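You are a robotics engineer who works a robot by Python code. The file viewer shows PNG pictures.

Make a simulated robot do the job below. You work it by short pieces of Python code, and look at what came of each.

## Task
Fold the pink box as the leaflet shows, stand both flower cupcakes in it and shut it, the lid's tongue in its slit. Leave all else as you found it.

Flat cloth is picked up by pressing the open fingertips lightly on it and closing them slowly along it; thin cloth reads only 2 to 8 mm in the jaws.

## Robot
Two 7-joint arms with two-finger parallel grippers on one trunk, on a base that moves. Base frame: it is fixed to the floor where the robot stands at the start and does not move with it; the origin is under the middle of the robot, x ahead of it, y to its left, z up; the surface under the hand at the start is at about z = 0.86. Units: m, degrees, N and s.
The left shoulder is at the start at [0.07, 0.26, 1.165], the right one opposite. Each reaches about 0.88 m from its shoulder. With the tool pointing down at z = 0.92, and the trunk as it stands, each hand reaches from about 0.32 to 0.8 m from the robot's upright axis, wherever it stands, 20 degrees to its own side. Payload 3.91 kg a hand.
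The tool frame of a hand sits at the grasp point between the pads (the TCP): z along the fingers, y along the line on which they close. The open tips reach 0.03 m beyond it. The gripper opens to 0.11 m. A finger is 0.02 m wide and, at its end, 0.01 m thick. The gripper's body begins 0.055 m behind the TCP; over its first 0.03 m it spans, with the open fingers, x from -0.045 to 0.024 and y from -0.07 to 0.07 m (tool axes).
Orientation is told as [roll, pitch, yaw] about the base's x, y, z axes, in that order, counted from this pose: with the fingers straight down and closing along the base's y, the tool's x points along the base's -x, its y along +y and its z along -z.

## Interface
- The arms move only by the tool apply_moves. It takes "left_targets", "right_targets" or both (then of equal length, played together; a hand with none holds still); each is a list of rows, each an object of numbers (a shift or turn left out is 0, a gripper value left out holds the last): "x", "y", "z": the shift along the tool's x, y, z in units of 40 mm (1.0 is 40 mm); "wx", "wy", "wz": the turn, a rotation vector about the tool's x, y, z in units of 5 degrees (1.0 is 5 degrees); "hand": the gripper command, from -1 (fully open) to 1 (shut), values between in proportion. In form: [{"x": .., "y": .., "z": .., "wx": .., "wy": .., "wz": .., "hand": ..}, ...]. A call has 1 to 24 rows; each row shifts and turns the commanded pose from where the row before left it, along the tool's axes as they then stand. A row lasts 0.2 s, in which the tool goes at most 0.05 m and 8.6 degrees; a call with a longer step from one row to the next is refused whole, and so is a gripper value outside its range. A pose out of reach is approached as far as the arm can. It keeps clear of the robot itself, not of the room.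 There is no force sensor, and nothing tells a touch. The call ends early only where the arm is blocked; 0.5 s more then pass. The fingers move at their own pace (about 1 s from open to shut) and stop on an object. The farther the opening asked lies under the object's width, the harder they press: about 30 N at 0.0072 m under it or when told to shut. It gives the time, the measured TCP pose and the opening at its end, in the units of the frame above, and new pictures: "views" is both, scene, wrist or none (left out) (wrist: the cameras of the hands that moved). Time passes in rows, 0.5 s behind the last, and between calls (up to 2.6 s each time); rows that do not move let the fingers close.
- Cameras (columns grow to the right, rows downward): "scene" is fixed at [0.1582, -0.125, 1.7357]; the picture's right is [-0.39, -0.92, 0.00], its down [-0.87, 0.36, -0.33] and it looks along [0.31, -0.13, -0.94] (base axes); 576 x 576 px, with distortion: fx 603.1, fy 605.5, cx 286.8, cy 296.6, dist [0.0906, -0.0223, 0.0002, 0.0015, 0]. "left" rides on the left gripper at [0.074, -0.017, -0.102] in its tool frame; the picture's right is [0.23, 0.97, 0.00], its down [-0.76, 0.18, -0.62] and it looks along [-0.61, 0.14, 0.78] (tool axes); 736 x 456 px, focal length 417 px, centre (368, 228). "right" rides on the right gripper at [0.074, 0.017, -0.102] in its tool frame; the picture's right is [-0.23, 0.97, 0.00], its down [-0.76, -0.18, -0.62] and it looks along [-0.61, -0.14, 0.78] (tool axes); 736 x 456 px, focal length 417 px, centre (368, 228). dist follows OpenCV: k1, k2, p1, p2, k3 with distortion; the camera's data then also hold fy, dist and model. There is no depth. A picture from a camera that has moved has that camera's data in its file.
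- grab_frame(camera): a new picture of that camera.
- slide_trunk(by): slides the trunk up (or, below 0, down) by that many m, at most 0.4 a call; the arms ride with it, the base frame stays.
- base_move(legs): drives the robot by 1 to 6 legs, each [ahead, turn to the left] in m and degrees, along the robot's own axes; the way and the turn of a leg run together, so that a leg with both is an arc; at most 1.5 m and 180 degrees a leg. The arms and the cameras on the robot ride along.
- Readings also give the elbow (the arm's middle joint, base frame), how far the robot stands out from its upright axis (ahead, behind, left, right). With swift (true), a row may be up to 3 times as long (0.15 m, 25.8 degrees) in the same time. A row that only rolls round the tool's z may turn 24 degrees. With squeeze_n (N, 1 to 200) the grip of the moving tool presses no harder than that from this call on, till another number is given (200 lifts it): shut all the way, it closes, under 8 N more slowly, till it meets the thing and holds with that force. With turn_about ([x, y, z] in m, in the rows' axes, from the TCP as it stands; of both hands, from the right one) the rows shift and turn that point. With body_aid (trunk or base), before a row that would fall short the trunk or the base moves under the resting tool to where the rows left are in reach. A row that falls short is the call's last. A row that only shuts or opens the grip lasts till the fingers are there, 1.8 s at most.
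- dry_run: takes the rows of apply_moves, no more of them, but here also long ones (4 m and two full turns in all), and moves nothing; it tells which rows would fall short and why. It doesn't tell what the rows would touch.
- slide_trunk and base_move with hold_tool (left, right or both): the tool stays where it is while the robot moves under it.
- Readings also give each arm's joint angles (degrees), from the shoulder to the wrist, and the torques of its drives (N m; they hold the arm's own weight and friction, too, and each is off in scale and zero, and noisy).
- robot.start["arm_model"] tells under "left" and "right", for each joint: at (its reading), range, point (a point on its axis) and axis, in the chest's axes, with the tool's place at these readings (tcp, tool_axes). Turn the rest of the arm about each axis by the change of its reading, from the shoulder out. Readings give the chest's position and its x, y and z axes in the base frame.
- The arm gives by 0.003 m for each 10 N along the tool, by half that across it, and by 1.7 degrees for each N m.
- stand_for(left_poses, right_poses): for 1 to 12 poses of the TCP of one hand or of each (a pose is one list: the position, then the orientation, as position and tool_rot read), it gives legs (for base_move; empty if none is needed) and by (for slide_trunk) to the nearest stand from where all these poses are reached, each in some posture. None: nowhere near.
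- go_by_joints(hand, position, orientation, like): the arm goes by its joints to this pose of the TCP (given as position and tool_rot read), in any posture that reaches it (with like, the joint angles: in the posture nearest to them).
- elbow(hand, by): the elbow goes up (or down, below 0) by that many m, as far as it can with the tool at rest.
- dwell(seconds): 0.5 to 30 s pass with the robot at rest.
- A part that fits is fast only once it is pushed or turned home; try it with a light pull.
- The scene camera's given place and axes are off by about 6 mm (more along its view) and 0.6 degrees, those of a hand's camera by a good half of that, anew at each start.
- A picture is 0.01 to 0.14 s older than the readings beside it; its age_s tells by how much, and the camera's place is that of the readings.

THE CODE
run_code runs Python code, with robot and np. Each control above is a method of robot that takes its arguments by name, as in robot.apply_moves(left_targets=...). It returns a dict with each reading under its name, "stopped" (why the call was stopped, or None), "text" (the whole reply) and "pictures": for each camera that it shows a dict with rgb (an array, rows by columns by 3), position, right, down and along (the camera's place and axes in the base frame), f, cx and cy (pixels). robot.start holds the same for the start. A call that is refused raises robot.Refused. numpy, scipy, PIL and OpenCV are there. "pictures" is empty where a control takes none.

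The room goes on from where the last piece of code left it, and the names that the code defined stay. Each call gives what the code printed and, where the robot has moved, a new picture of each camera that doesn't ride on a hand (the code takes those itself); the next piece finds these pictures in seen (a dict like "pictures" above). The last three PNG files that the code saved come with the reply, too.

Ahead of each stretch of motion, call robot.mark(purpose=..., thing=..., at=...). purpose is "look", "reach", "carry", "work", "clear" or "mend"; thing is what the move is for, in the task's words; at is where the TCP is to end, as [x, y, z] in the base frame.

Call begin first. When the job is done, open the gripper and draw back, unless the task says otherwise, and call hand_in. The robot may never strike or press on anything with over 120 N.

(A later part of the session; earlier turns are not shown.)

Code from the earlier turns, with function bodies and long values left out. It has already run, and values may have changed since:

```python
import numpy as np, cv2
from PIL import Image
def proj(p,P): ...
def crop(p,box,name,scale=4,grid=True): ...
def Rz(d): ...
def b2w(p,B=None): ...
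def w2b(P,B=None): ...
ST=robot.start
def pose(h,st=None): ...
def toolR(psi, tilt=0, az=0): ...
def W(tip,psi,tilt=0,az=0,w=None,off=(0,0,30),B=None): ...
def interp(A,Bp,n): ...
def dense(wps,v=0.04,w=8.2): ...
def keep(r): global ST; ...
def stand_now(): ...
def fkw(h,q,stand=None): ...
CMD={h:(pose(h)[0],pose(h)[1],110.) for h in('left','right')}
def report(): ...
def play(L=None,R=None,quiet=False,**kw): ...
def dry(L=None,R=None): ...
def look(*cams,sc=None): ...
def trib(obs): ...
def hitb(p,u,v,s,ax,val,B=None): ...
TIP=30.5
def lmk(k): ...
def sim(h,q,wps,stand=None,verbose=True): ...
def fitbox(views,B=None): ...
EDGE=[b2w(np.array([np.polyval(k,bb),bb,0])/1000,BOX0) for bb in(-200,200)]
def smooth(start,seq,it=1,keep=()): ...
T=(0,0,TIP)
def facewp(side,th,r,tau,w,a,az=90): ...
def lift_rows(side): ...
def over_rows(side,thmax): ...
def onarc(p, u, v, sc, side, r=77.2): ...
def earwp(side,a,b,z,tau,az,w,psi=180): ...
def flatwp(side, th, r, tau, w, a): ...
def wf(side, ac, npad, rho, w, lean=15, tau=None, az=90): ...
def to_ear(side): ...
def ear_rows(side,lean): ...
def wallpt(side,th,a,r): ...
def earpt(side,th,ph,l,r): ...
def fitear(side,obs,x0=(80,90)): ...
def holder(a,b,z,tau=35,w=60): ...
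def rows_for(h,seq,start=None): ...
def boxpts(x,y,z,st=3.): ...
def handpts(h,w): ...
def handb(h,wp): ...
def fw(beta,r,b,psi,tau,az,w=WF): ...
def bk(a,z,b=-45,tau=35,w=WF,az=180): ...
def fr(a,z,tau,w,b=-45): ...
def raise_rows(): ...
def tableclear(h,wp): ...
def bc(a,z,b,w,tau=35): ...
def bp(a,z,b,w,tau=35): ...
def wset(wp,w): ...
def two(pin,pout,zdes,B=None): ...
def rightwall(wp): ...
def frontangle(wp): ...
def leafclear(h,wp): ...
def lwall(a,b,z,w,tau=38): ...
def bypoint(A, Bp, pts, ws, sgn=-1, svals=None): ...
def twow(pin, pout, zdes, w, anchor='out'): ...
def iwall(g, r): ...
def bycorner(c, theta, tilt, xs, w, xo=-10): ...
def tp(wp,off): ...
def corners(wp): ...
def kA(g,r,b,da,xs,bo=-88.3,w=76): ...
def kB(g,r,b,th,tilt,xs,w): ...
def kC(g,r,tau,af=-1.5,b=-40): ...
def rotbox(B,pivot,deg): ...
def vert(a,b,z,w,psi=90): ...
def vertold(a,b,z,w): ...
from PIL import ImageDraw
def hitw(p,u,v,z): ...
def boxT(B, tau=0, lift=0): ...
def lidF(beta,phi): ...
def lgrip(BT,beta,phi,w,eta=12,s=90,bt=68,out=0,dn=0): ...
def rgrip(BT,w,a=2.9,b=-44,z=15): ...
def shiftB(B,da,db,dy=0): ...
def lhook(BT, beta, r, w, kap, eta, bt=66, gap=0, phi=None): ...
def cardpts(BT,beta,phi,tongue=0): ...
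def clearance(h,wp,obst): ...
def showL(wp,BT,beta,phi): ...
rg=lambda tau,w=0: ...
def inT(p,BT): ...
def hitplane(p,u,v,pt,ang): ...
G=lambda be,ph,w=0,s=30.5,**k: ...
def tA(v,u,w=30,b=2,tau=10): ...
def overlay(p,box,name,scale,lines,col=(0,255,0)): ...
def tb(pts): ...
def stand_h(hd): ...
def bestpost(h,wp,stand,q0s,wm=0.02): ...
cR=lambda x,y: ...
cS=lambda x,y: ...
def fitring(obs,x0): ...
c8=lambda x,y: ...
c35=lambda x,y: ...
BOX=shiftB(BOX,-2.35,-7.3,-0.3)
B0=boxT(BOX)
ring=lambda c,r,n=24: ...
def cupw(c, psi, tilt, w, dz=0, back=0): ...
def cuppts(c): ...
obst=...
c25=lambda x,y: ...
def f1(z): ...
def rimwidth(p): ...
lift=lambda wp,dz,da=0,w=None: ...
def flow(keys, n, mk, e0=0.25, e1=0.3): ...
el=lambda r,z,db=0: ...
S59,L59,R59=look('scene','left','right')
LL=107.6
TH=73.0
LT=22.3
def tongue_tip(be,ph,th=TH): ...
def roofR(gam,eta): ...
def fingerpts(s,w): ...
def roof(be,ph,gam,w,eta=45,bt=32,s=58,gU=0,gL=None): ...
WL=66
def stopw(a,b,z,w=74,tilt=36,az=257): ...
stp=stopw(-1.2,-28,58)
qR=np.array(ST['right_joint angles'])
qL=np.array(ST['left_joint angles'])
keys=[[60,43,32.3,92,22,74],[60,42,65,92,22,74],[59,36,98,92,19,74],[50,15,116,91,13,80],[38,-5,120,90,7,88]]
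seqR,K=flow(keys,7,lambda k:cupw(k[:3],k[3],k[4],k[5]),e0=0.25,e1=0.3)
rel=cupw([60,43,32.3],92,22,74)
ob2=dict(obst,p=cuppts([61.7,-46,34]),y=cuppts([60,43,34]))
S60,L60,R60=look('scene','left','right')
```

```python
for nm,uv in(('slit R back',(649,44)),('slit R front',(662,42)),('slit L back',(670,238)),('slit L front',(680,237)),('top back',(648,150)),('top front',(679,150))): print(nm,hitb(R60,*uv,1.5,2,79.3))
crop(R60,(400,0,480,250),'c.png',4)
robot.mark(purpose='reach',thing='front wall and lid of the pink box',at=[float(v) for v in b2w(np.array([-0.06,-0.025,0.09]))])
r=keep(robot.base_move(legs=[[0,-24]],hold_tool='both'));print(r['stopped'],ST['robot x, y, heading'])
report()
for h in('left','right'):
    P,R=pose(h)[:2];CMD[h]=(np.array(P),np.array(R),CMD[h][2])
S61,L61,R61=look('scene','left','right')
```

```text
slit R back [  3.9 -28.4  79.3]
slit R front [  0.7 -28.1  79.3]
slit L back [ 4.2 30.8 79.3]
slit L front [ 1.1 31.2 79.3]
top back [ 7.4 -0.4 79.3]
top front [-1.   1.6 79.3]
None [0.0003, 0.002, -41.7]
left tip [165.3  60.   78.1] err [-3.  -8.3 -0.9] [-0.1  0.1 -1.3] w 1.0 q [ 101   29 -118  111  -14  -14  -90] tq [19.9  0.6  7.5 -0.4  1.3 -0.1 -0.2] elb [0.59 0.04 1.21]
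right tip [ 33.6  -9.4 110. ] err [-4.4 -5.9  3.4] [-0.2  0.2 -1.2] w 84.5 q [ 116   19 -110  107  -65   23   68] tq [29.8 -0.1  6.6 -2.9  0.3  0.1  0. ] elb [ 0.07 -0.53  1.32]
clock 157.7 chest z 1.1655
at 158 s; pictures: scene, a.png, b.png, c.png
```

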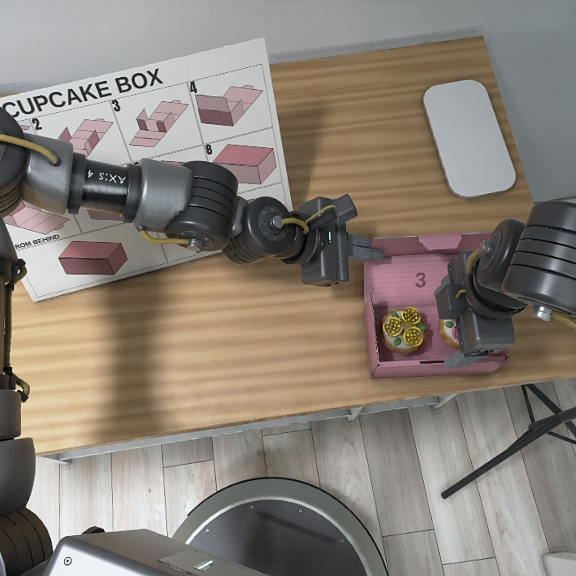

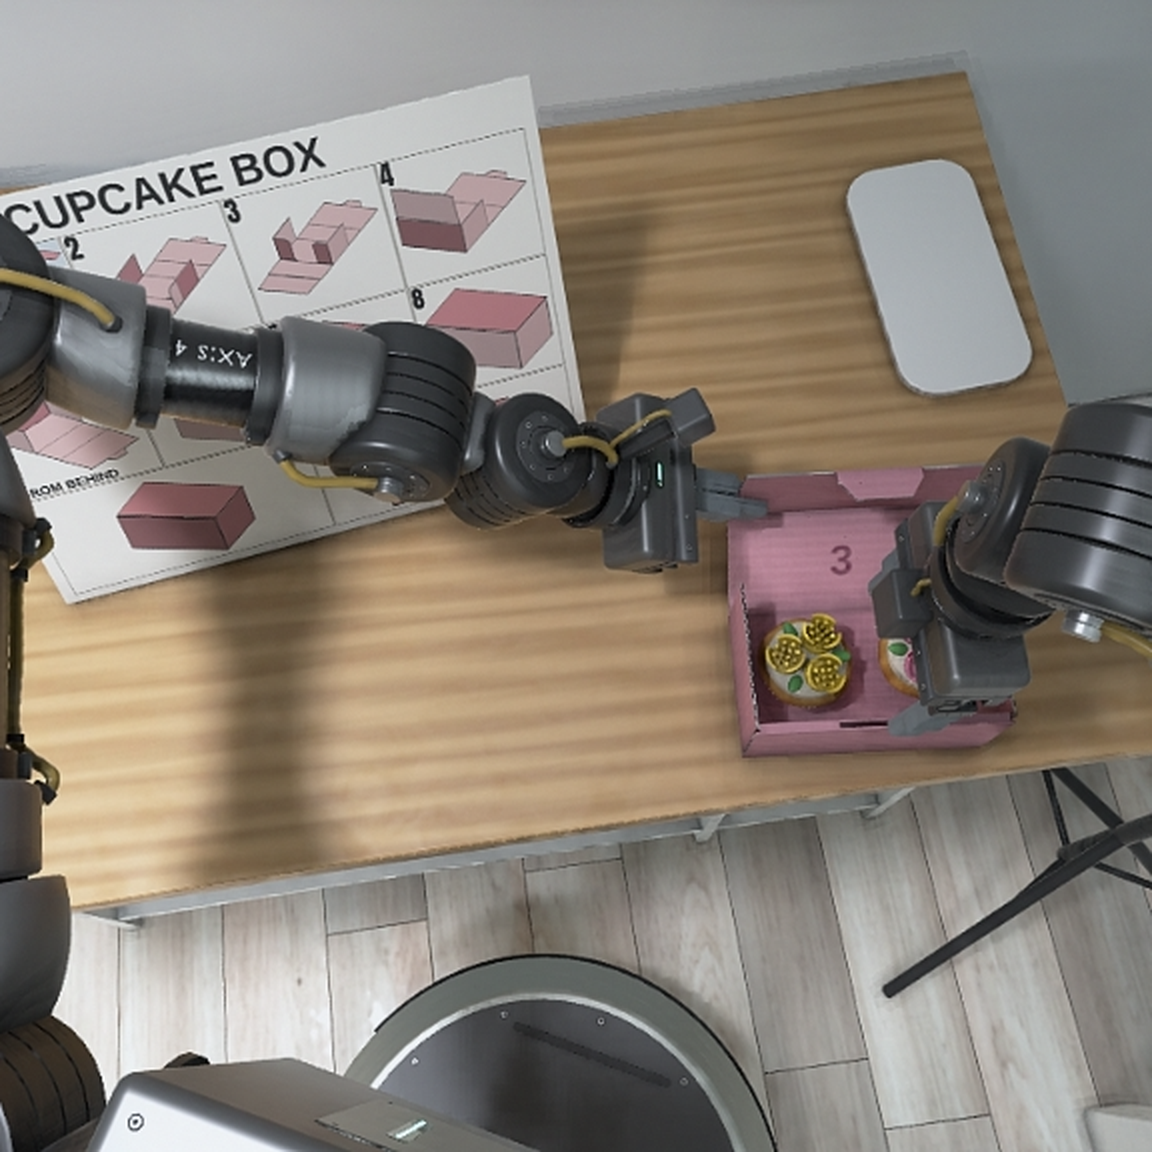

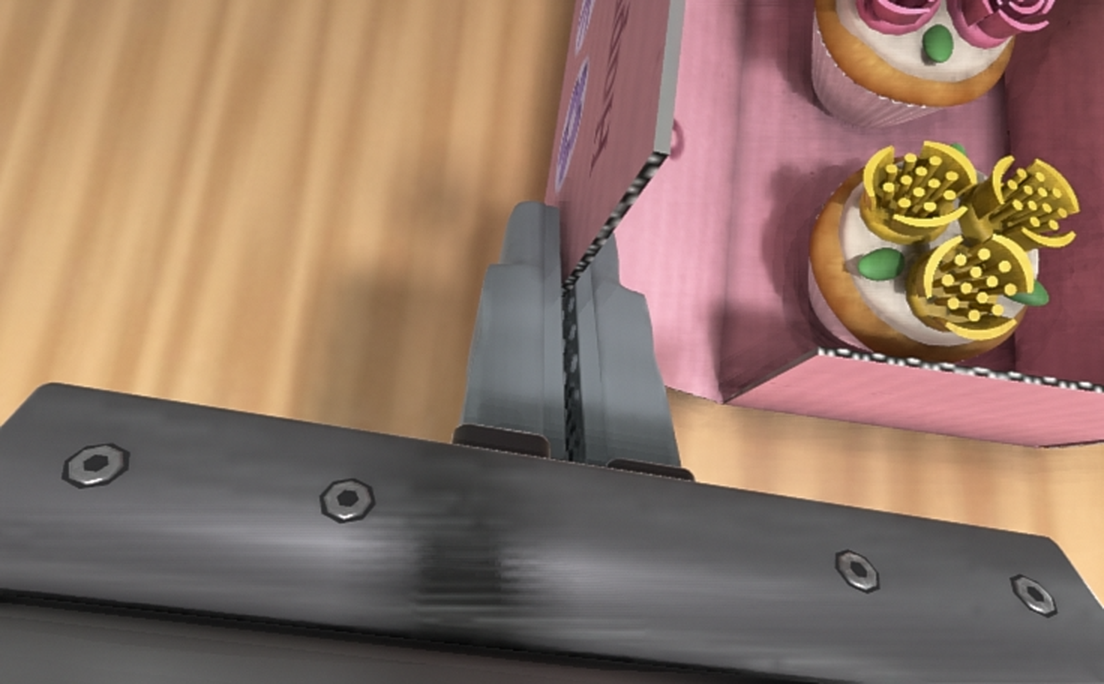

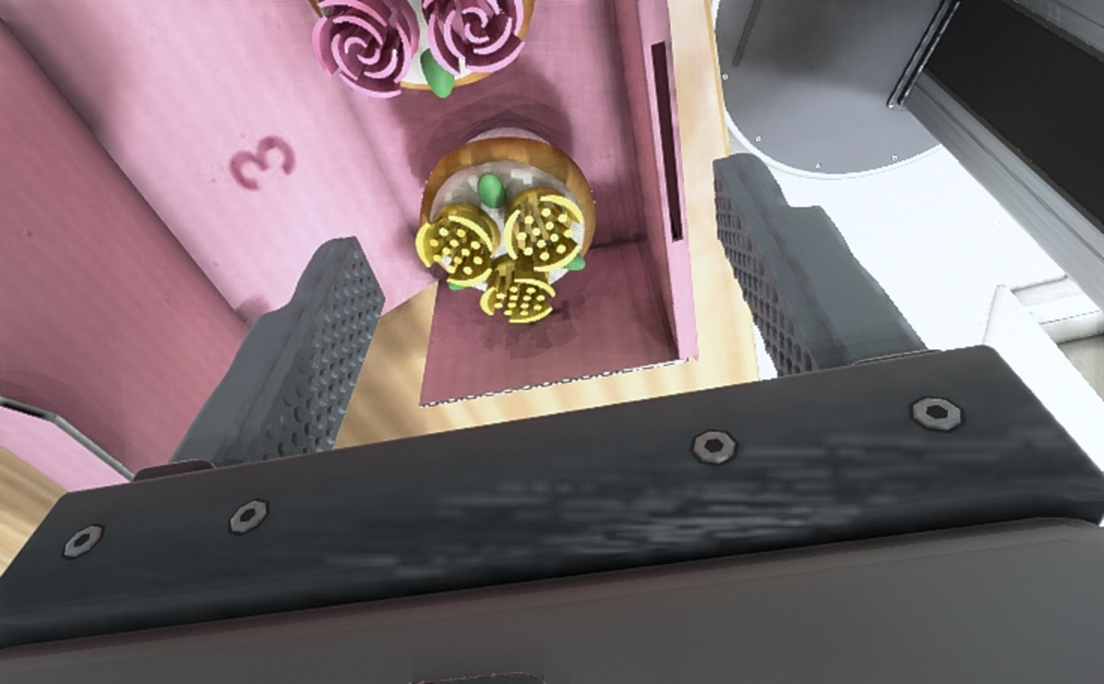

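```python
crop(S61,(355,275,515,390),'a.png',8)
Bn=fitbox([(S61,2,{(-0.3,87.0,0.7):(742.5,756),(108.6,85.8,77.2):(743,584),(2.45,30,79.3):(841,724.5)}),
 (R61,1.5,{(4.05,-29.6,79.3):(652,45),(0.9,-29.6,79.3):(665,43),(4.05,29.6,79.3):(673,241),(0.9,29.6,79.3):(683,240),(108.6,85.8,77.2):(421,406)}),
 (L61,1.5,{(108.6,85.8,77.2):(818,351),(108.6,86.5,0.7):(723,404),(-0.5,86.8,0.7):(1043,447)})])
BOX=Bn;B0=boxT(BOX)
print(np.round(tp(CMD['left'],T),1),np.round(tp(CMD['right'],T),1))
print([hitb(R61,*uv,1.5,2,79.3) for uv in((652,45),(665,43),(673,241),(683,240))])
print('table edge',[np.round(w2b(e)*1000) for e in EDGE])
```

```text
shift in old frame [-5.5 -5.8  0. ] dyaw -0.91 rms 0.67 {'o': array([ 0.2564, -0.385 ,  0.8589]), 'yaw': np.float64(-19.848883149296267)} [-0.1  0.  -0.  -0.3 -0.7 -0.2  1.7  0.3 -0.5]
[169.9  68.1  77.8] [ 39.2  -2.9 109.5]
[array([  3.9, -28.8,  79.3]), array([  0.8, -28.6,  79.3]), array([ 4.3, 30.3, 79.3]), array([ 1.3, 30.7, 79.3])]
table edge [array([  -9., -193.,    0.]), array([-46., 207.,   0.])]
at 158 s; pictures: a.png
```

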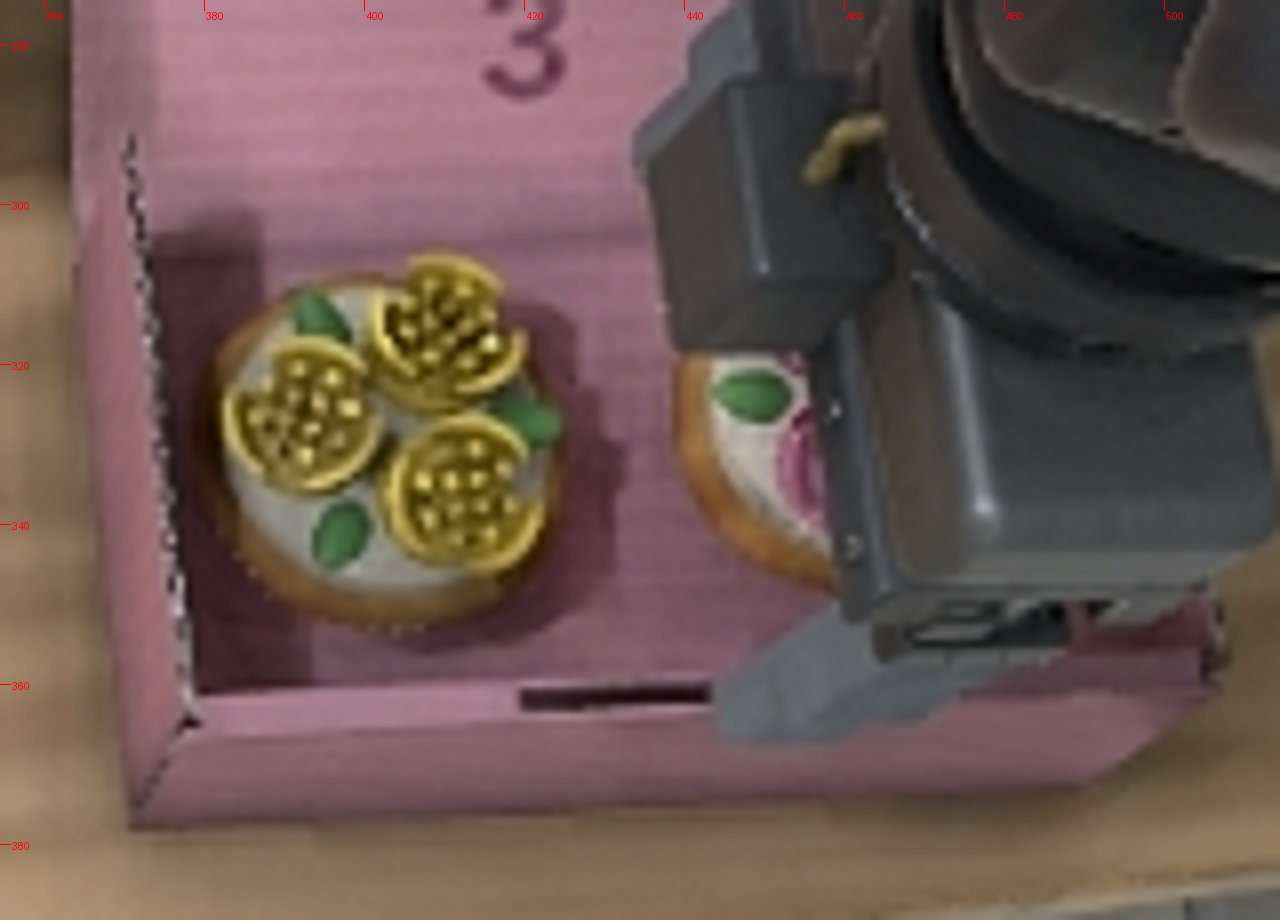

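```python
stp=stopw(-1.4,-42,54,88,7,235);print(np.round(tp(stp,T),1))
kR=[CMD['right'],W((-10,-20,108),90,7,255,w=88,off=T),stopw(-12,-38,92,88,7,238),stopw(-6,-42,64,88,7,235),stp]
seqR=smooth(CMD['right'],dense(kR,0.03,8),1)+[]
P,R,_=CMD['left'];zL=R[:,2]
lo1=(P-zL*0.003,R,22);lo2=(P-zL*0.022,R,24);lo3=(P-zL*0.040+Rz(BOX['yaw'])@[0.006,0,0],R,24)
k0=roof(36,100,187,24,eta=40,bt=96,gU=9,s=50)[0]
seqL=[CMD['left'],CMD['left'],lo1,lo2,lo3]+interp(lo3,k0,2)
ob=dict(cardpts(B0,36,100,TH),p=cuppts([61.7,-46,34]),y=cuppts([60,43,34]))
for wp in seqL: print('L',np.round(tp(wp,T)),clearance('left',wp,ob),leafclear('left',wp))
for wp in seqR: print('R',np.round(tp(wp,T)),clearance('right',wp,ob))
RK=[(36,100,185,28,41,55,7,48,None),(40,105,180,36,42,34,0,48,None),(50,118,168,50,43,30,0,50,None),(60,133,157,64,44,30,0,52,None),(70,148,151,66,45,30,0,54,None),(77,159,150,66,45,30,0,56,None),(81.5,166.5,151,66,45,30,0,58,0)]
def rk(be,ph,gam,w,eta,bt,gU,s,gL): return roof(be,ph,gam,w,eta=eta,bt=bt,gU=gU,s=s,gL=gL)
for k in RK+[(89.3,181,158,66,45,30,0,58,0)]:
    wp,info=rk(*k);print(k[:2],np.round(tp(wp,T)),info,leafclear('left',wp),clearance('left',wp,cardpts(B0,k[0],k[1],TH)),np.round(tongue_tip(k[0],k[1])[1]))
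n=max(len(seqL),len(seqR));pad_=lambda s,n:s+[s[-1]]*(n-len(s))
sl=pad_(seqL,n)+[rk(*k)[0] for k in RK];dry(sl,pad_(seqR,len(sl)))
q,t=sim('right',ST['right_joint angles'],[CMD['right'],stp])
```

```text
[-58.2 -29.6  28.6]
L [170.  68.  78.] {'f+/lid': 0.1, 'f-/lid': 0.1} (93, 'body')
L [170.  68.  78.] {'f+/lid': 0.1, 'f-/lid': 0.1} (93, 'body')
L [170.  70.  80.] {'f+/lid': 10.9, 'f-/lid': 10.9} (93, 'body')
L [168.  85.  91.] {'f+/lid': 12.0, 'f-/lid': 12.0} (95, 'body')
L [172. 100. 102.] {'f+/lid': 9.2} (94, 'body')
L [187.  98.  99.] {'f+/lid': 5.4} (79, 'body')
L [203.  96.  96.] {} (64, 'body')
R [ 15. -11. 109.] {}
R [ -9. -18. 105.] {}
R [-30. -22.  94.] {}
R [-49. -24.  81.] {'f-/walls': 3.2}
R [-63. -26.  63.] {'f-/walls': 9.3}
R [-63. -29.  43.] {'f-/walls': 6.4}
R [-58. -30.  29.] {'f-/walls': 1.5}
(36, 100) [203.  55.  93.] {'s': np.float64(48.0), 'gL': np.float64(-31.5), 'zL': np.float64(116.0), 'bU': 79, 'bL': 65} (81, 'body') {'f+/lid': 7.8} [134.   0. 157.]
(40, 105) [192.  34.  92.] {'s': np.float64(48.0), 'gL': np.float64(-22.9), 'zL': np.float64(114.6), 'bU': 57, 'bL': 44} (93, 'body') {'f+/lid': 1.3, 'body/lid': 3.1} [121.   0. 158.]
(50, 118) [174.  30. 106.] {'s': np.float64(50.0), 'gL': np.float64(-7.6), 'zL': np.float64(123.0), 'bU': 39, 'bL': 40} (99, 'body') {'f+/lid': 0.9} [ 89.   0. 154.]
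(60, 133) [154.  30. 101.] {'s': np.float64(52.0), 'gL': np.float64(16.6), 'zL': np.float64(109.8), 'bU': 37, 'bL': 39} (96, 'body') {'f+/lid': 1.0} [ 56.   0. 140.]
(70, 148) [130.  30.  93.] {'s': np.float64(54.0), 'gL': np.float64(18.7), 'zL': np.float64(71.2), 'bU': 37, 'bL': 37} (98, 'wrist') {'f+/lid': 1.1} [ 29.   0. 120.]
(77, 159) [108.  30.  91.] {'s': np.float64(56.0), 'gL': np.float64(7.0), 'zL': np.float64(67.9), 'bU': 37, 'bL': 37} (112, 'wrist') {'f+/lid': 1.1, 'f-/back': 7.9, 'f-/lid': 10.6} [ 13.   0. 101.]
(81.5, 166.5) [94. 30. 87.] {'s': np.float64(61.4), 'gL': np.float64(-0.0), 'zL': np.float64(64.4), 'bU': 37, 'bL': 37} (124, 'wrist') {'f+/lid': 1.2, 'f-/back': 1.1, 'f-/lid': 6.7} [ 5.  0. 87.]
(89.3, 181) [83. 30. 76.] {'s': np.float64(60.7), 'gL': np.float64(0.0), 'zL': np.float64(57.2), 'bU': 37, 'bL': 37} (140, 'body') {'f+/lid': 1.5, 'f-/back': 1.2, 'f-/lid': 9.8} [-4.  0. 59.]
every row is in reach
right 0 err 0.000 margin 11 pole 0.21 leaf 0.40 [ 108   29 -113  132  -63    0   78] elb [ 0.02 -0.58  1.26] wrist(robot) [ 0.4  -0.19  1.11]
at 158 s; pictures: scene
```

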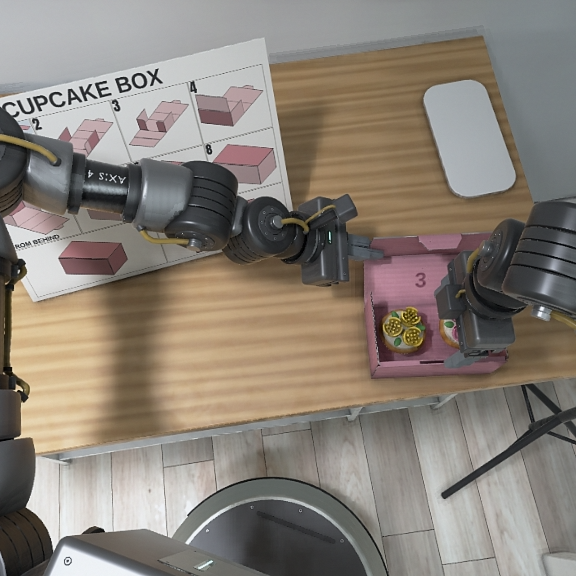

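```python
Pm,Rm=pose('right');MR=dict(t=Rm.T@(R61['position']-Pm),ax=[Rm.T@np.array(R61[k]) for k in('right','down','along')])
def vcam(wp): return dict(R61,position=wp[0]+wp[1]@MR['t'],right=wp[1]@MR['ax'][0],down=wp[1]@MR['ax'][1],along=wp[1]@MR['ax'][2])
def stopt(a,b,z,w=60,tilt=15.5,az=210): return W((a,b,z),90,tilt,az,w=w,off=(0,-(w/2+9.5),28))
stp=stopt(-1.8,-38,64)
print(np.round(proj(vcam(stp),tb([[3,-19,83],[3,19,83],[3,30,79],[15,-28,103],[15,28,103]]))),[clearance('right',stp,{k:v for k,v in cardpts(B0,be,ph,90).items()}) for be,ph in((82,160),(82,168.5),(89,175),(90,181))])
kR=[CMD['right'],W((-8,-18,106),90,9,235,w=76,off=T),stopt(-10,-34,100,62),stopt(-9,-38,76),stp]
seqR=smooth(CMD['right'],dense(kR,0.026,8),1)
for wp in seqR: print('R',np.round(tp(wp,T)),wp[2],clearance('right',wp,ob))
lo3=(P-zL*0.043+Rz(BOX['yaw'])@[0.004,0,0],R,30);k0=roof(36,100,176,44,eta=41,bt=98,gU=6,s=50)[0]
seqL=[CMD['left'],lo1,lo2,lo3]+interp(lo3,k0,3)
for wp in seqL: print('L',np.round(tp(wp,T)),clearance('left',wp,ob),leafclear('left',wp))
q,t=sim('right',ST['right_joint angles'],[CMD['right'],stp])
n=max(len(seqL),len(seqR));dry(pad_(seqL,n),pad_(seqR,n))
```

```text
[[247. 252.]
 [285. 306.]
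 [296. 312.]
 [183. 280.]
 [253. 355.]] [{'f-/walls': 1.7}, {'f-/tongue': 13.3, 'f-/walls': 1.7}, {'f-/lid': 6.3, 'f-/tongue': 4.3, 'f-/walls': 1.7}, {'f-/lid': 4.0, 'f-/tongue': 3.7, 'f-/walls': 1.7}]
R [ 23.  -8. 108.] 81.9714891373567 {}
R [  8. -13. 107.] 78.98574456867834 {}
R [ -9. -19. 104.] 76.0 {}
R [-28. -26.  97.] 69.0 {}
R [-43. -32.  84.] 62.0 {'f-/walls': 13.6}
R [-46. -36.  67.] 60.0 {'f-/walls': 7.6}
R [-40. -37.  52.] 60.0 {'f-/walls': 1.7}
L [170.  68.  78.] {'f+/lid': 0.1, 'f-/lid': 0.1} (93, 'body')
L [170.  70.  80.] {'f+/lid': 10.9, 'f-/lid': 10.9} (93, 'body')
L [168.  85.  91.] {'f+/lid': 12.0, 'f-/lid': 12.0} (95, 'body')
L [169. 102. 104.] {'f+/lid': 14.4} (96, 'body')
L [183. 101.  99.] {'f+/lid': 7.8} (78, 'body')
L [196.  99.  94.] {'f+/lid': 7.2} (61, 'body')
L [209.  98.  89.] {'f+/lid': 13.9} (45, 'body')
right 0 err 0.000 margin 8 pole 0.22 leaf 0.41 [ 110   34 -111  136  -61   -6   77] elb [-0.02 -0.59  1.27] wrist(robot) [ 0.39 -0.21  1.12]
every row is in reach
at 158 s; pictures: scene
```

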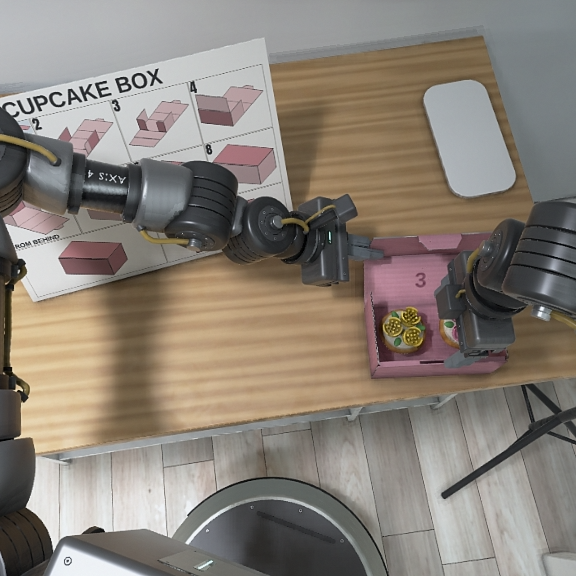

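```python
im=Image.fromarray(np.asarray(R59['rgb']).astype('uint8')).resize((1104,684));d=ImageDraw.Draw(im)
for b,col in((0,(0,255,0)),(15,(0,128,255)),(30,(255,255,0))):
    s_=stopt(-1.8,b,62);uv=proj(vcam(s_),tb([[2.5,-29.6,79.3],[2.5,29.6,79.3],[3,-18,84],[3,18,84],[15,-28,103],[15,28,103]]))*1.5
    for i in(0,2,4): d.line([tuple(uv[i]),tuple(uv[i+1])],fill=col,width=2)
    q,t=sim('right',ST['right_joint angles'],[CMD['right'],s_])
im.save('a.png')
```

```text
right 0 err 0.000 margin 7 pole 0.22 leaf 0.40 [ 110   27 -110  137  -61   -8   85] elb [ 0.03 -0.57  1.27] wrist(robot) [ 0.37 -0.18  1.12]
right 0 err 0.000 margin 6 pole 0.22 leaf 0.40 [ 110   25 -110  137  -61   -9   88] elb [ 0.04 -0.56  1.28] wrist(robot) [ 0.37 -0.16  1.12]
right 0 err 0.000 margin 6 pole 0.22 leaf 0.40 [ 110   22 -109  137  -61   -9   91] elb [ 0.06 -0.55  1.28] wrist(robot) [ 0.36 -0.15  1.12]
at 158 s; pictures: a.png
```

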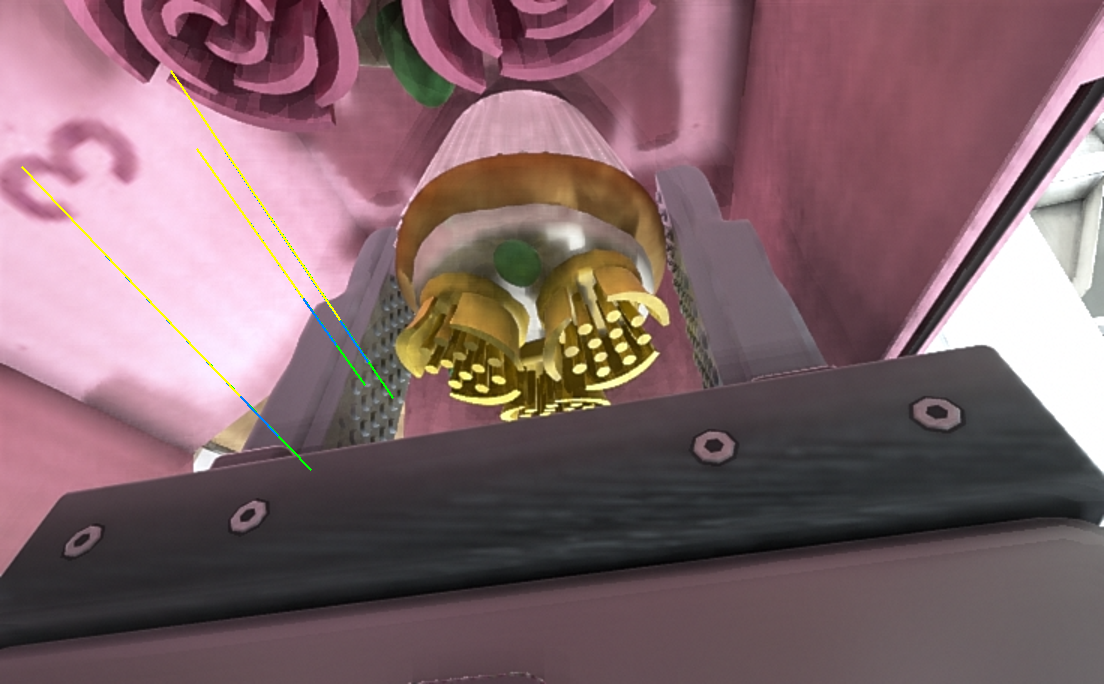

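```python
stp=stopt(-1.8,8,62,56,14.5,212)
kR=[CMD['right'],W((-6,2,104),90,9,235,w=72,off=T),stopt(-10,7,98,58,14,212),stopt(-8,8,75,56,14.5,212),stp]
kR[2]=(kR[2][0],kR[2][1],56)
seqR=smooth(CMD['right'],dense(kR,0.026,8),1)
print([(round(wp[2]),clearance('right',wp,ob)) for wp in seqR])
print([clearance('right',stp,{k:v for k,v in cardpts(B0,be,ph,th).items() if k!='walls'}) for be,ph,th in((82,160,73),(82,168.5,73),(87,174,82),(90,181,90))])
robot.mark(purpose='reach',thing='front wall and lid of the pink box',at=[float(v) for v in stp[0]])
play(seqL,seqR)
S62,L62,R62=look('scene','left','right')
```

```text
[(78, {}), (72, {}), (64, {}), (56, {'f-/walls': 12.4}), (56, {'f-/walls': 7.1}), (56, {'f-/walls': 1.7})]
[{'f-/tongue': 10.9}, {'f-/tongue': 5.8}, {'f-/lid': 9.6, 'f-/tongue': 4.2}, {'f-/lid': 2.7, 'f-/tongue': 2.7}]
left tip [209.7  99.3  90.2] err [0.9 1.  0.5] [-0.2  0.5  0. ] w 43.9 q [ 102   33 -117  100  -19    9  -83] tq [21.9  0.3  8.2 -1.   1.4  0.  -0.1] elb [0.59 0.07 1.22]
right tip [-39.    9.1  51.6] err [-1.   0.3 -0.5] [-0.  -0.1  0.1] w 56.1 q [ 110   26 -109  137  -62   -7   86] tq [25.7  0.1  5.8 -1.   0.3 -0.3 -0.1] elb [ 0.04 -0.57  1.28]
clock 159.6 chest z 1.1652
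at 160 s; pictures: scene, a.png, b.png, c.png
```

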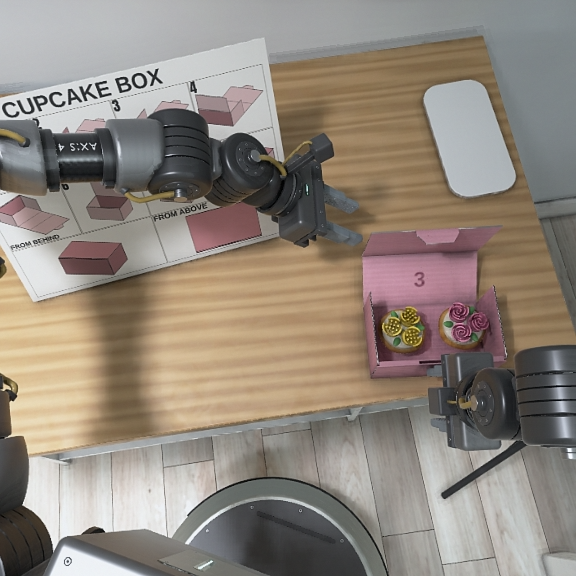

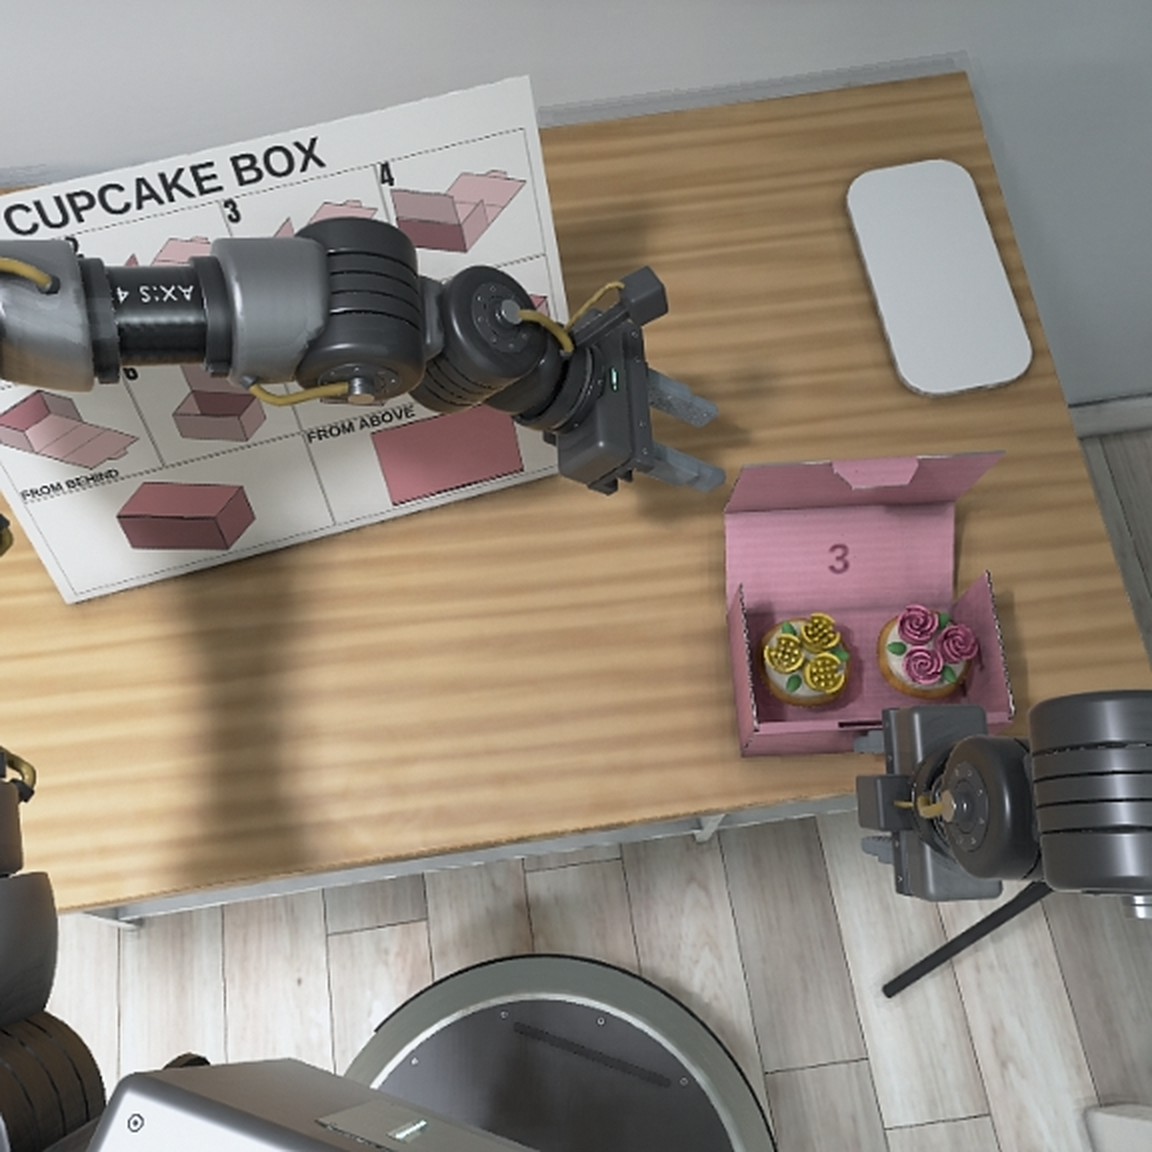

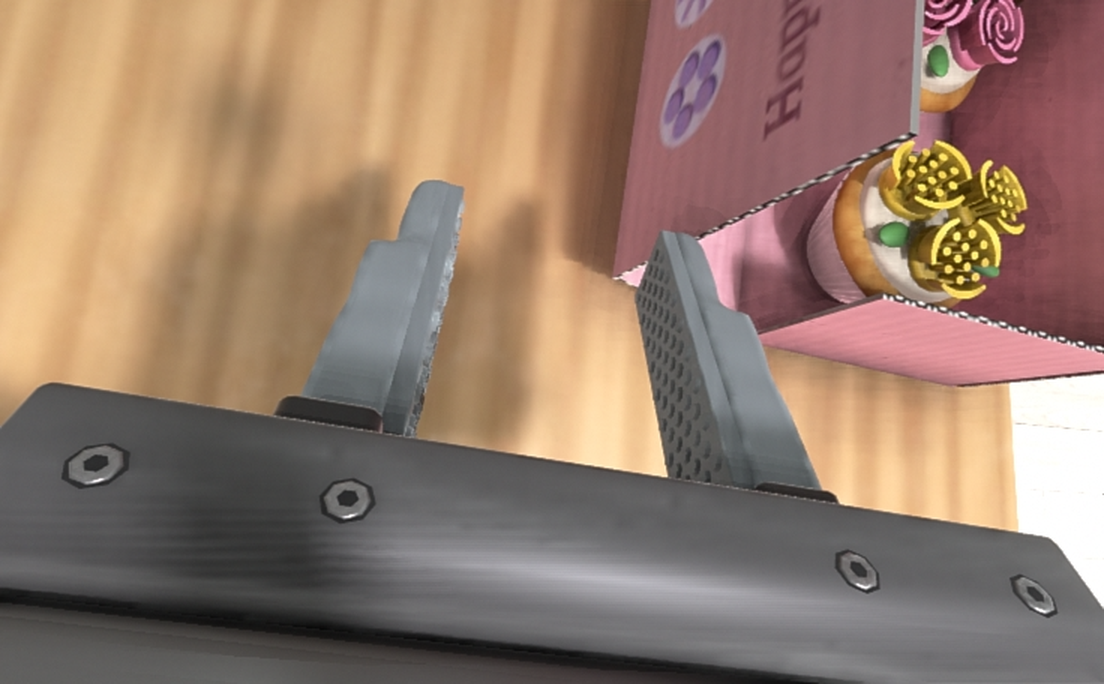

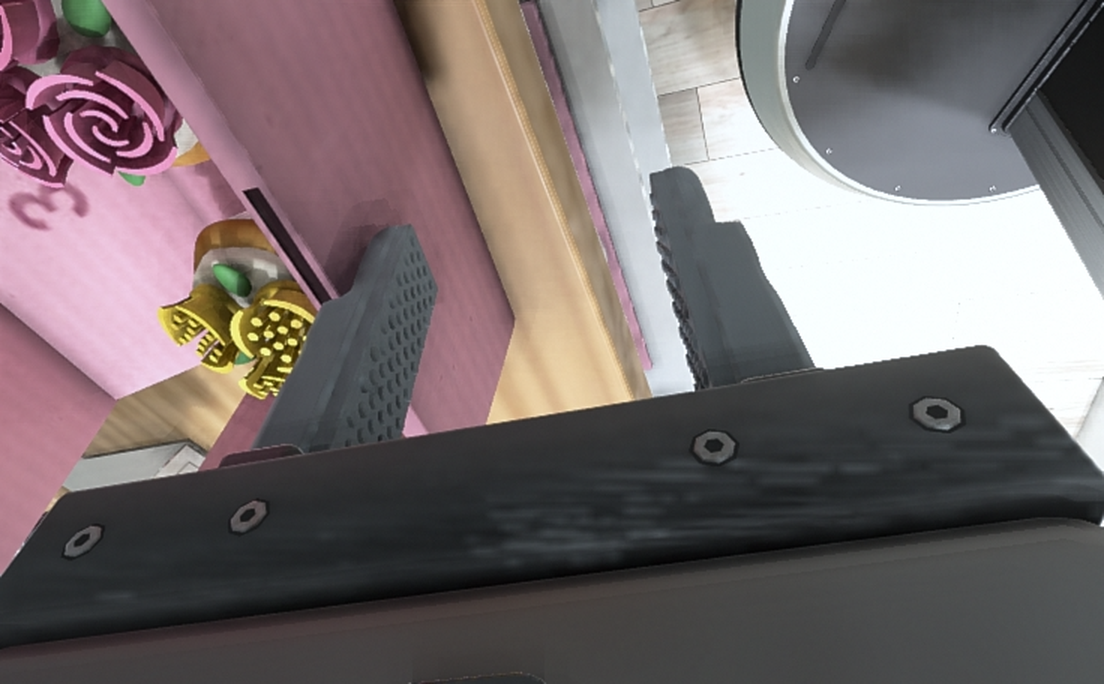

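```python
print('h2 L',trib([(L62,616,277,1.5),(R62,117,398,1.5),(S62,725,512,2)]),hitb(L62,616,277,1.5,1,86.6))
print('end L',trib([(L62,913,135,1.5),(S62,743,466,2)]),hitb(L62,913,135,1.5,1,86.6))
print('scene h2R',hitb(S62,954,504,2,1,-86.6),'endR',hitb(S62,1004,451,2,1,-86.6))
print('wall LB top',hitb(L62,886,295,1.5,2,77.2),'LF bottom',hitb(L62,958,386,1.5,2,0.7))
print('slit',[hitb(R62,*uv,1.5,2,79.3) for uv in((243,191),(258,188),(320,303),(332,298))],'front bottom',hitb(R62,515,320,1.5,2,0.7),hitb(R62,397,3,1.5,2,0.7))
crop(S62,(355,215,515,270),'a.png',8)
```

```text
h2 L (array([178.4,  87.3,  42.2]), [array([-1.9, -0.2]), array([0.7, 1.2]), array([0.5, 0.4])]) [176.8  86.6  40.5]
end L (array([166.1,  89.1, 150.1]), [array([0. , 0.7]), array([ 0.1, -0.1])]) [163.3  86.6 147.2]
scene h2R [179.  -86.6  34.6] endR [169.7 -86.6 143.6]
wall LB top [105.1  85.6  77.2] LF bottom [-3.3 87.   0.7]
slit [array([  5. , -28. ,  79.3]), array([  1.2, -28.2,  79.3]), array([ 4.9,  2.3, 79.3]), array([ 1. ,  1. , 79.3])] front bottom [ 0.8 88.3  0.7] [ -0.9 -33.    0.7]
at 160 s; pictures: a.png
```

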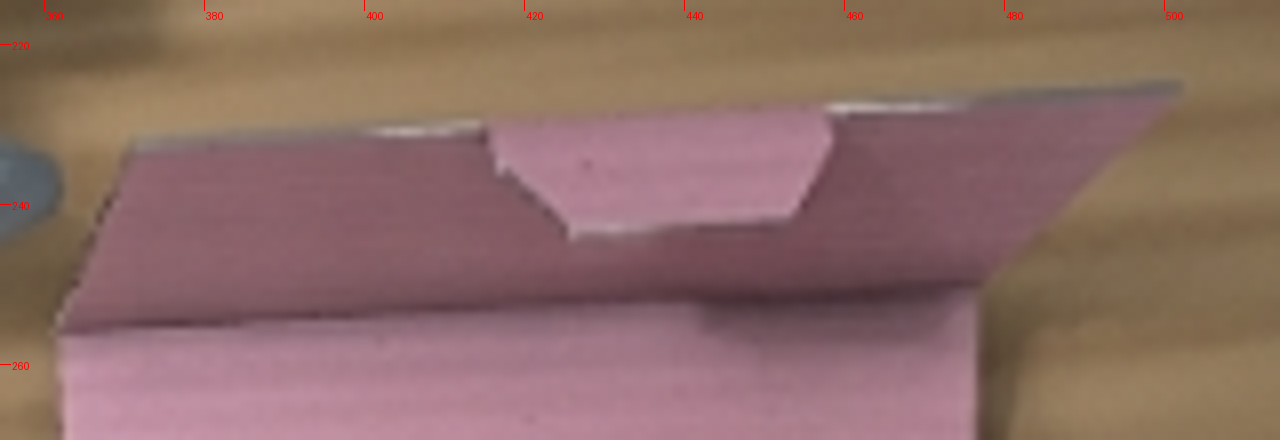

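```python
LB=80.5;LL=107.8
def fingerpts(s,w): return np.array([[x,s*(w/2+t),z] for x in(-9.7,9.7) for t,z in((0,TIP),(4.5,TIP),(7,29.6),(8.7,27.8),(9.5,25.5),(14.5,8),(0,8))])
def rollpath(states,s0,w,eta=45,bt=30,sub=12):
    out=[];sk=None;k=None
    S=np.array(states,float);fine=np.vstack([S[:1]]+[np.linspace(A,B_,sub+1)[1:] for A,B_ in zip(S[:-1],S[1:])])
    for i,(be,ph,gam) in enumerate(fine):
        R=roofR(gam,eta);h2,e,n=lidF(be,ph);U=fingerpts(1,w)@R.T;k2=np.argmax(U@n)
        sk=s0 if k is None else sk+(U[k2]-U[k])@e
        k=k2
        if i%sub==0: out.append(roof(be,ph,gam,w,eta=eta,bt=bt,s=sk))
    return out
WL=60
ST_=[(30,97,168),(35,103,165.5),(42,111.5,162),(50,121.5,158),(58,132,154),(65.5,142.5,151),(72,152,149),(77,159,148),(79.5,163,148),(80.3,164.5,148)]
RP_=rollpath(ST_,50,WL)
for st,(wp,info) in zip(ST_,RP_): print(st,np.round(tp(wp,T)),{k:float(v) for k,v in info.items()},leafclear('left',wp),clearance('left',wp,cardpts(B0,st[0],st[1],TH)),np.round(tongue_tip(st[0],st[1])[1],1))
e1=roof(30,97,173,52,eta=42.5,bt=74,gU=4,s=50)[0];e2=roof(30,97,169,60,eta=44.5,bt=46,gU=4,s=50)[0];e3=roof(30,97,168,60,eta=45,bt=32,gU=2,s=50)[0]
for wp in(e1,e2,e3): print(np.round(tp(wp,T)),leafclear('left',wp),clearance('left',wp,cardpts(B0,30,97,TH)))
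q,t=sim('left',ST['left_joint angles'],[CMD['left'],e1,e2,e3,RP_[3][0],RP_[-1][0]])
```

```text
(30, 97, 168) [215.  30.  73.] {'s': 50.0, 'gL': -6.8, 'zL': 88.6, 'bU': 53.0, 'bL': 39.0} (55, 'wrist') {'f+/lid': 0.9, 'body/lid': 5.7} [143.7   0.  151.9]
(35, 103, 165.5) [207.  30.  76.] {'s': 34.8, 'gL': 1.5, 'zL': 90.7, 'bU': 39.0, 'bL': 39.0} (59, 'wrist') {'f+/lid': 0.5, 'body/lid': 14.2} [128.5   0.  153.5]
(42, 111.5, 162) [195.  30.  80.] {'s': 34.8, 'gL': 12.5, 'zL': 92.4, 'bU': 39.0, 'bL': 39.0} (65, 'wrist') {'f+/lid': 0.7} [107.2   0.  153.2]
(50, 121.5, 158) [181.  30.  83.] {'s': 32.7, 'gL': 23.2, 'zL': 92.5, 'bU': 37.0, 'bL': 39.0} (69, 'wrist') {'f+/lid': 0.9} [ 82.9   0.  148.7]
(58, 132, 154) [166.  30.  83.] {'s': 32.7, 'gL': 31.6, 'zL': 90.5, 'bU': 37.0, 'bL': 39.0} (70, 'wrist') {'f+/lid': 0.9} [ 59.4   0.  139.7]
(65.5, 142.5, 151) [153.  30.  82.] {'s': 30.1, 'gL': 34.4, 'zL': 61.7, 'bU': 37.0, 'bL': 37.0} (73, 'wrist') {'f+/lid': 1.1} [ 38.8   0.  126.7]
(72, 152, 149) [141.  30.  80.] {'s': 25.6, 'gL': 32.6, 'zL': 59.1, 'bU': 37.0, 'bL': 37.0} (76, 'wrist') {'f+/lid': 1.0} [ 23.    0.  112.2]
(77, 159, 148) [133.  30.  79.] {'s': 25.6, 'gL': 30.7, 'zL': 57.3, 'bU': 37.0, 'bL': 37.0} (80, 'wrist') {'f+/lid': 1.0} [ 12.8   0.  100.2]
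(79.5, 163, 148) [129.  30.  78.] {'s': 25.6, 'gL': 29.7, 'zL': 56.3, 'bU': 37.0, 'bL': 37.0} (83, 'wrist') {'f+/lid': 1.0} [ 8.2  0.  92.9]
(80.3, 164.5, 148) [127.  30.  78.] {'s': 25.6, 'gL': 29.3, 'zL': 55.9, 'bU': 37.0, 'bL': 37.0} (84, 'wrist') {'f+/lid': 1.0} [ 6.8  0.  90.1]
[217.  74.  78.] (41, 'body') {'f+/lid': 6.3}
[219.  46.  74.] (48, 'wrist') {'f+/lid': 4.7}
[217.  32.  73.] (53, 'wrist') {'f+/lid': 2.8, 'body/lid': 8.3}
left 0 err 0.000 margin 32 pole 0.65 leaf 0.11 [ 100   29 -115   93  -21   13  -82] elb [0.58 0.04 1.21] wrist(robot) [0.58 0.19 1.09]
left 1 err 0.000 margin 34 pole 0.62 leaf 0.11 [  98   23 -113   85  -24   19  -80] elb [0.57 0.   1.21] wrist(robot) [0.6  0.17 1.08]
left 2 err 0.000 margin 35 pole 0.61 leaf 0.11 [  97   21 -112   82  -26   20  -79] elb [ 0.57 -0.01  1.2 ] wrist(robot) [0.61 0.15 1.08]
left 3 err 0.000 margin 38 pole 0.60 leaf 0.12 [  95   22 -106   84  -29   24  -74] elb [ 0.57 -0.01  1.19] wrist(robot) [0.6  0.15 1.09]
left 4 err 0.000 margin 43 pole 0.59 leaf 0.13 [  91   24 -102   90  -29   24  -67] elb [0.57 0.   1.16] wrist(robot) [0.57 0.13 1.07]
at 160 s; pictures: none, as the robot has not moved
```

```python
WL=60
ST_=[(30,97,166),(35,103,161),(42,111.5,155),(50,121.5,149),(58,132,144),(65.5,142.5,140.5),(72,152,139),(77,159,139.5),(79.5,163,140),(80.3,164.5,140)]
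for s0 in(58,):
  RP_=rollpath(ST_,s0,WL,bt=34)
  for st,(wp,info) in zip(ST_,RP_): print(st,np.round(tp(wp,T)),{k:float(v) for k,v in info.items()},leafclear('left',wp),clearance('left',wp,cardpts(B0,st[0],st[1],TH)))
for be,ph,gam in((82.5,170,141),(86,173,143),(89,176,145),(89.3,181,147)):
    wp,info=roof(be,ph,gam,WL,bt=34,gL=0);print((be,ph),np.round(tp(wp,T)),{k:float(v) for k,v in info.items()},clearance('left',wp,cardpts(B0,be,ph,TH)))
q,t=sim('left',ST['left_joint angles'],[CMD['left'],RP_[0][0],RP_[4][0],RP_[-1][0]])
```

```text
(30, 97, 166) [213.  34.  79.] {'s': 58.0, 'gL': -12.0, 'zL': 93.9, 'bU': 57.0, 'bL': 43.0} (55, 'wrist') {'f+/lid': 0.8, 'body/lid': 10.6}
(35, 103, 161) [204.  34.  81.] {'s': 42.8, 'gL': -0.9, 'zL': 92.7, 'bU': 43.0, 'bL': 43.0} (55, 'wrist') {'f+/lid': 0.6}
(42, 111.5, 155) [191.  34.  83.] {'s': 42.8, 'gL': 11.8, 'zL': 90.8, 'bU': 43.0, 'bL': 43.0} (52, 'wrist') {'f+/lid': 0.8}
(50, 121.5, 149) [175.  34.  84.] {'s': 40.7, 'gL': 22.5, 'zL': 87.9, 'bU': 41.0, 'bL': 43.0} (49, 'wrist') {'f+/lid': 0.9}
(58, 132, 144) [159.  34.  83.] {'s': 38.1, 'gL': 27.1, 'zL': 60.0, 'bU': 41.0, 'bL': 41.0} (49, 'wrist') {'f+/lid': 1.0}
(65.5, 142.5, 140.5) [144.  34.  81.] {'s': 33.6, 'gL': 24.6, 'zL': 56.9, 'bU': 41.0, 'bL': 41.0} (51, 'wrist') {'f+/lid': 1.0}
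(72, 152, 139) [132.  34.  79.] {'s': 33.6, 'gL': 21.5, 'zL': 54.4, 'bU': 41.0, 'bL': 41.0} (56, 'wrist') {'f+/lid': 1.0}
(77, 159, 139.5) [123.  34.  78.] {'s': 33.6, 'gL': 19.3, 'zL': 53.0, 'bU': 41.0, 'bL': 41.0} (64, 'wrist') {'f+/lid': 1.0}
(79.5, 163, 140) [119.  34.  76.] {'s': 33.6, 'gL': 18.1, 'zL': 51.9, 'bU': 41.0, 'bL': 41.0} (68, 'wrist') {'f+/lid': 1.0}
(80.3, 164.5, 140) [118.  34.  76.] {'s': 33.6, 'gL': 17.7, 'zL': 51.2, 'bU': 41.0, 'bL': 41.0} (69, 'wrist') {'f+/lid': 1.0}
(82.5, 170) [98. 34. 77.] {'s': 50.5, 'gL': 0.0, 'zL': 52.3, 'bU': 41.0, 'bL': 41.0} {'f+/lid': 1.2, 'f-/back': 1.2}
(86, 173) [94. 34. 75.] {'s': 49.7, 'gL': 0.0, 'zL': 51.7, 'bU': 41.0, 'bL': 41.0} {'f+/lid': 1.0, 'f-/back': 1.0}
(89, 176) [90. 34. 74.] {'s': 49.1, 'gL': -0.0, 'zL': 51.0, 'bU': 41.0, 'bL': 41.0} {'f+/lid': 1.2, 'f-/back': 1.2}
(89.3, 181) [89. 34. 71.] {'s': 50.0, 'gL': 0.0, 'zL': 48.4, 'bU': 41.0, 'bL': 41.0} {'f+/lid': 1.0, 'f-/back': 1.1}
left 0 err 0.000 margin 32 pole 0.61 leaf 0.11 [  98   21 -112   82  -25   22  -77] elb [ 0.57 -0.01  1.21] wrist(robot) [0.61 0.15 1.09]
left 1 err 0.000 margin 37 pole 0.61 leaf 0.10 [  92   23 -104   81  -28   34  -67] elb [ 0.57 -0.    1.17] wrist(robot) [0.61 0.15 1.07]
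left 2 err 0.000 margin 45 pole 0.59 leaf 0.11 [  88   24 -100   88  -28   30  -63] elb [0.58 0.   1.15] wrist(robot) [0.58 0.14 1.05]
at 160 s; pictures: none, as the robot has not moved
```

```python
RP_=rollpath(ST_,74.5,WL,bt=34)
e1=roof(30,97,172,52,eta=42.5,bt=76,gU=4,s=62)[0];e2=roof(30,97,167,60,eta=44.5,bt=50,gU=4,s=72)[0];e3=roof(30,97,166,60,eta=45,bt=36,gU=1.5,s=74.5)[0]
seqL=[e1,e2,e3]+[wp for wp,_ in RP_[1:]]
print([leafclear('left',wp)[0] for wp in seqL],[clearance('left',wp,cardpts(B0,30,97,TH)) for wp in(e1,e2,e3)],RP_[-1][1])
dry(seqL,None)
robot.mark(purpose='work',thing='back wall and lid of the pink box',at=[float(v) for v in seqL[-1][0]])
play(seqL,None)
S63,L63,R63=look('scene','left','right')
```

```text
[46, 54, 63, 66, 65, 63, 64, 67, 72, 80, 83, 84] [{'f+/lid': 6.0}, {'f+/lid': 4.7}, {'f+/lid': 1.9}] {'s': np.float64(50.1), 'gL': np.float64(1.2), 'zL': np.float64(55.7), 'bU': 41, 'bL': 41}
every row is in reach
left tip [102.9  35.2  82.1] err [0.8 0.9 1.6] [-0.1  0.1  0.1] w 60.0 q [  92   24 -106   92  -21   28  -58] tq [21.4 -0.4  8.  -0.2  1.4  0.4 -0.2] elb [0.58 0.01 1.17]
right tip [-39.1   8.7  51.4] err [-1.1 -0.1 -0.7] [-0.  -0.1  0. ] w 56.1 q [ 110   26 -109  137  -62   -7   87] tq [26.3 -1.6  6.3 -0.9  0.4 -0.2 -0.1] elb [ 0.04 -0.57  1.28]
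clock 162.4 chest z 1.1641
at 162 s; pictures: scene, a.png, b.png, c.png
```

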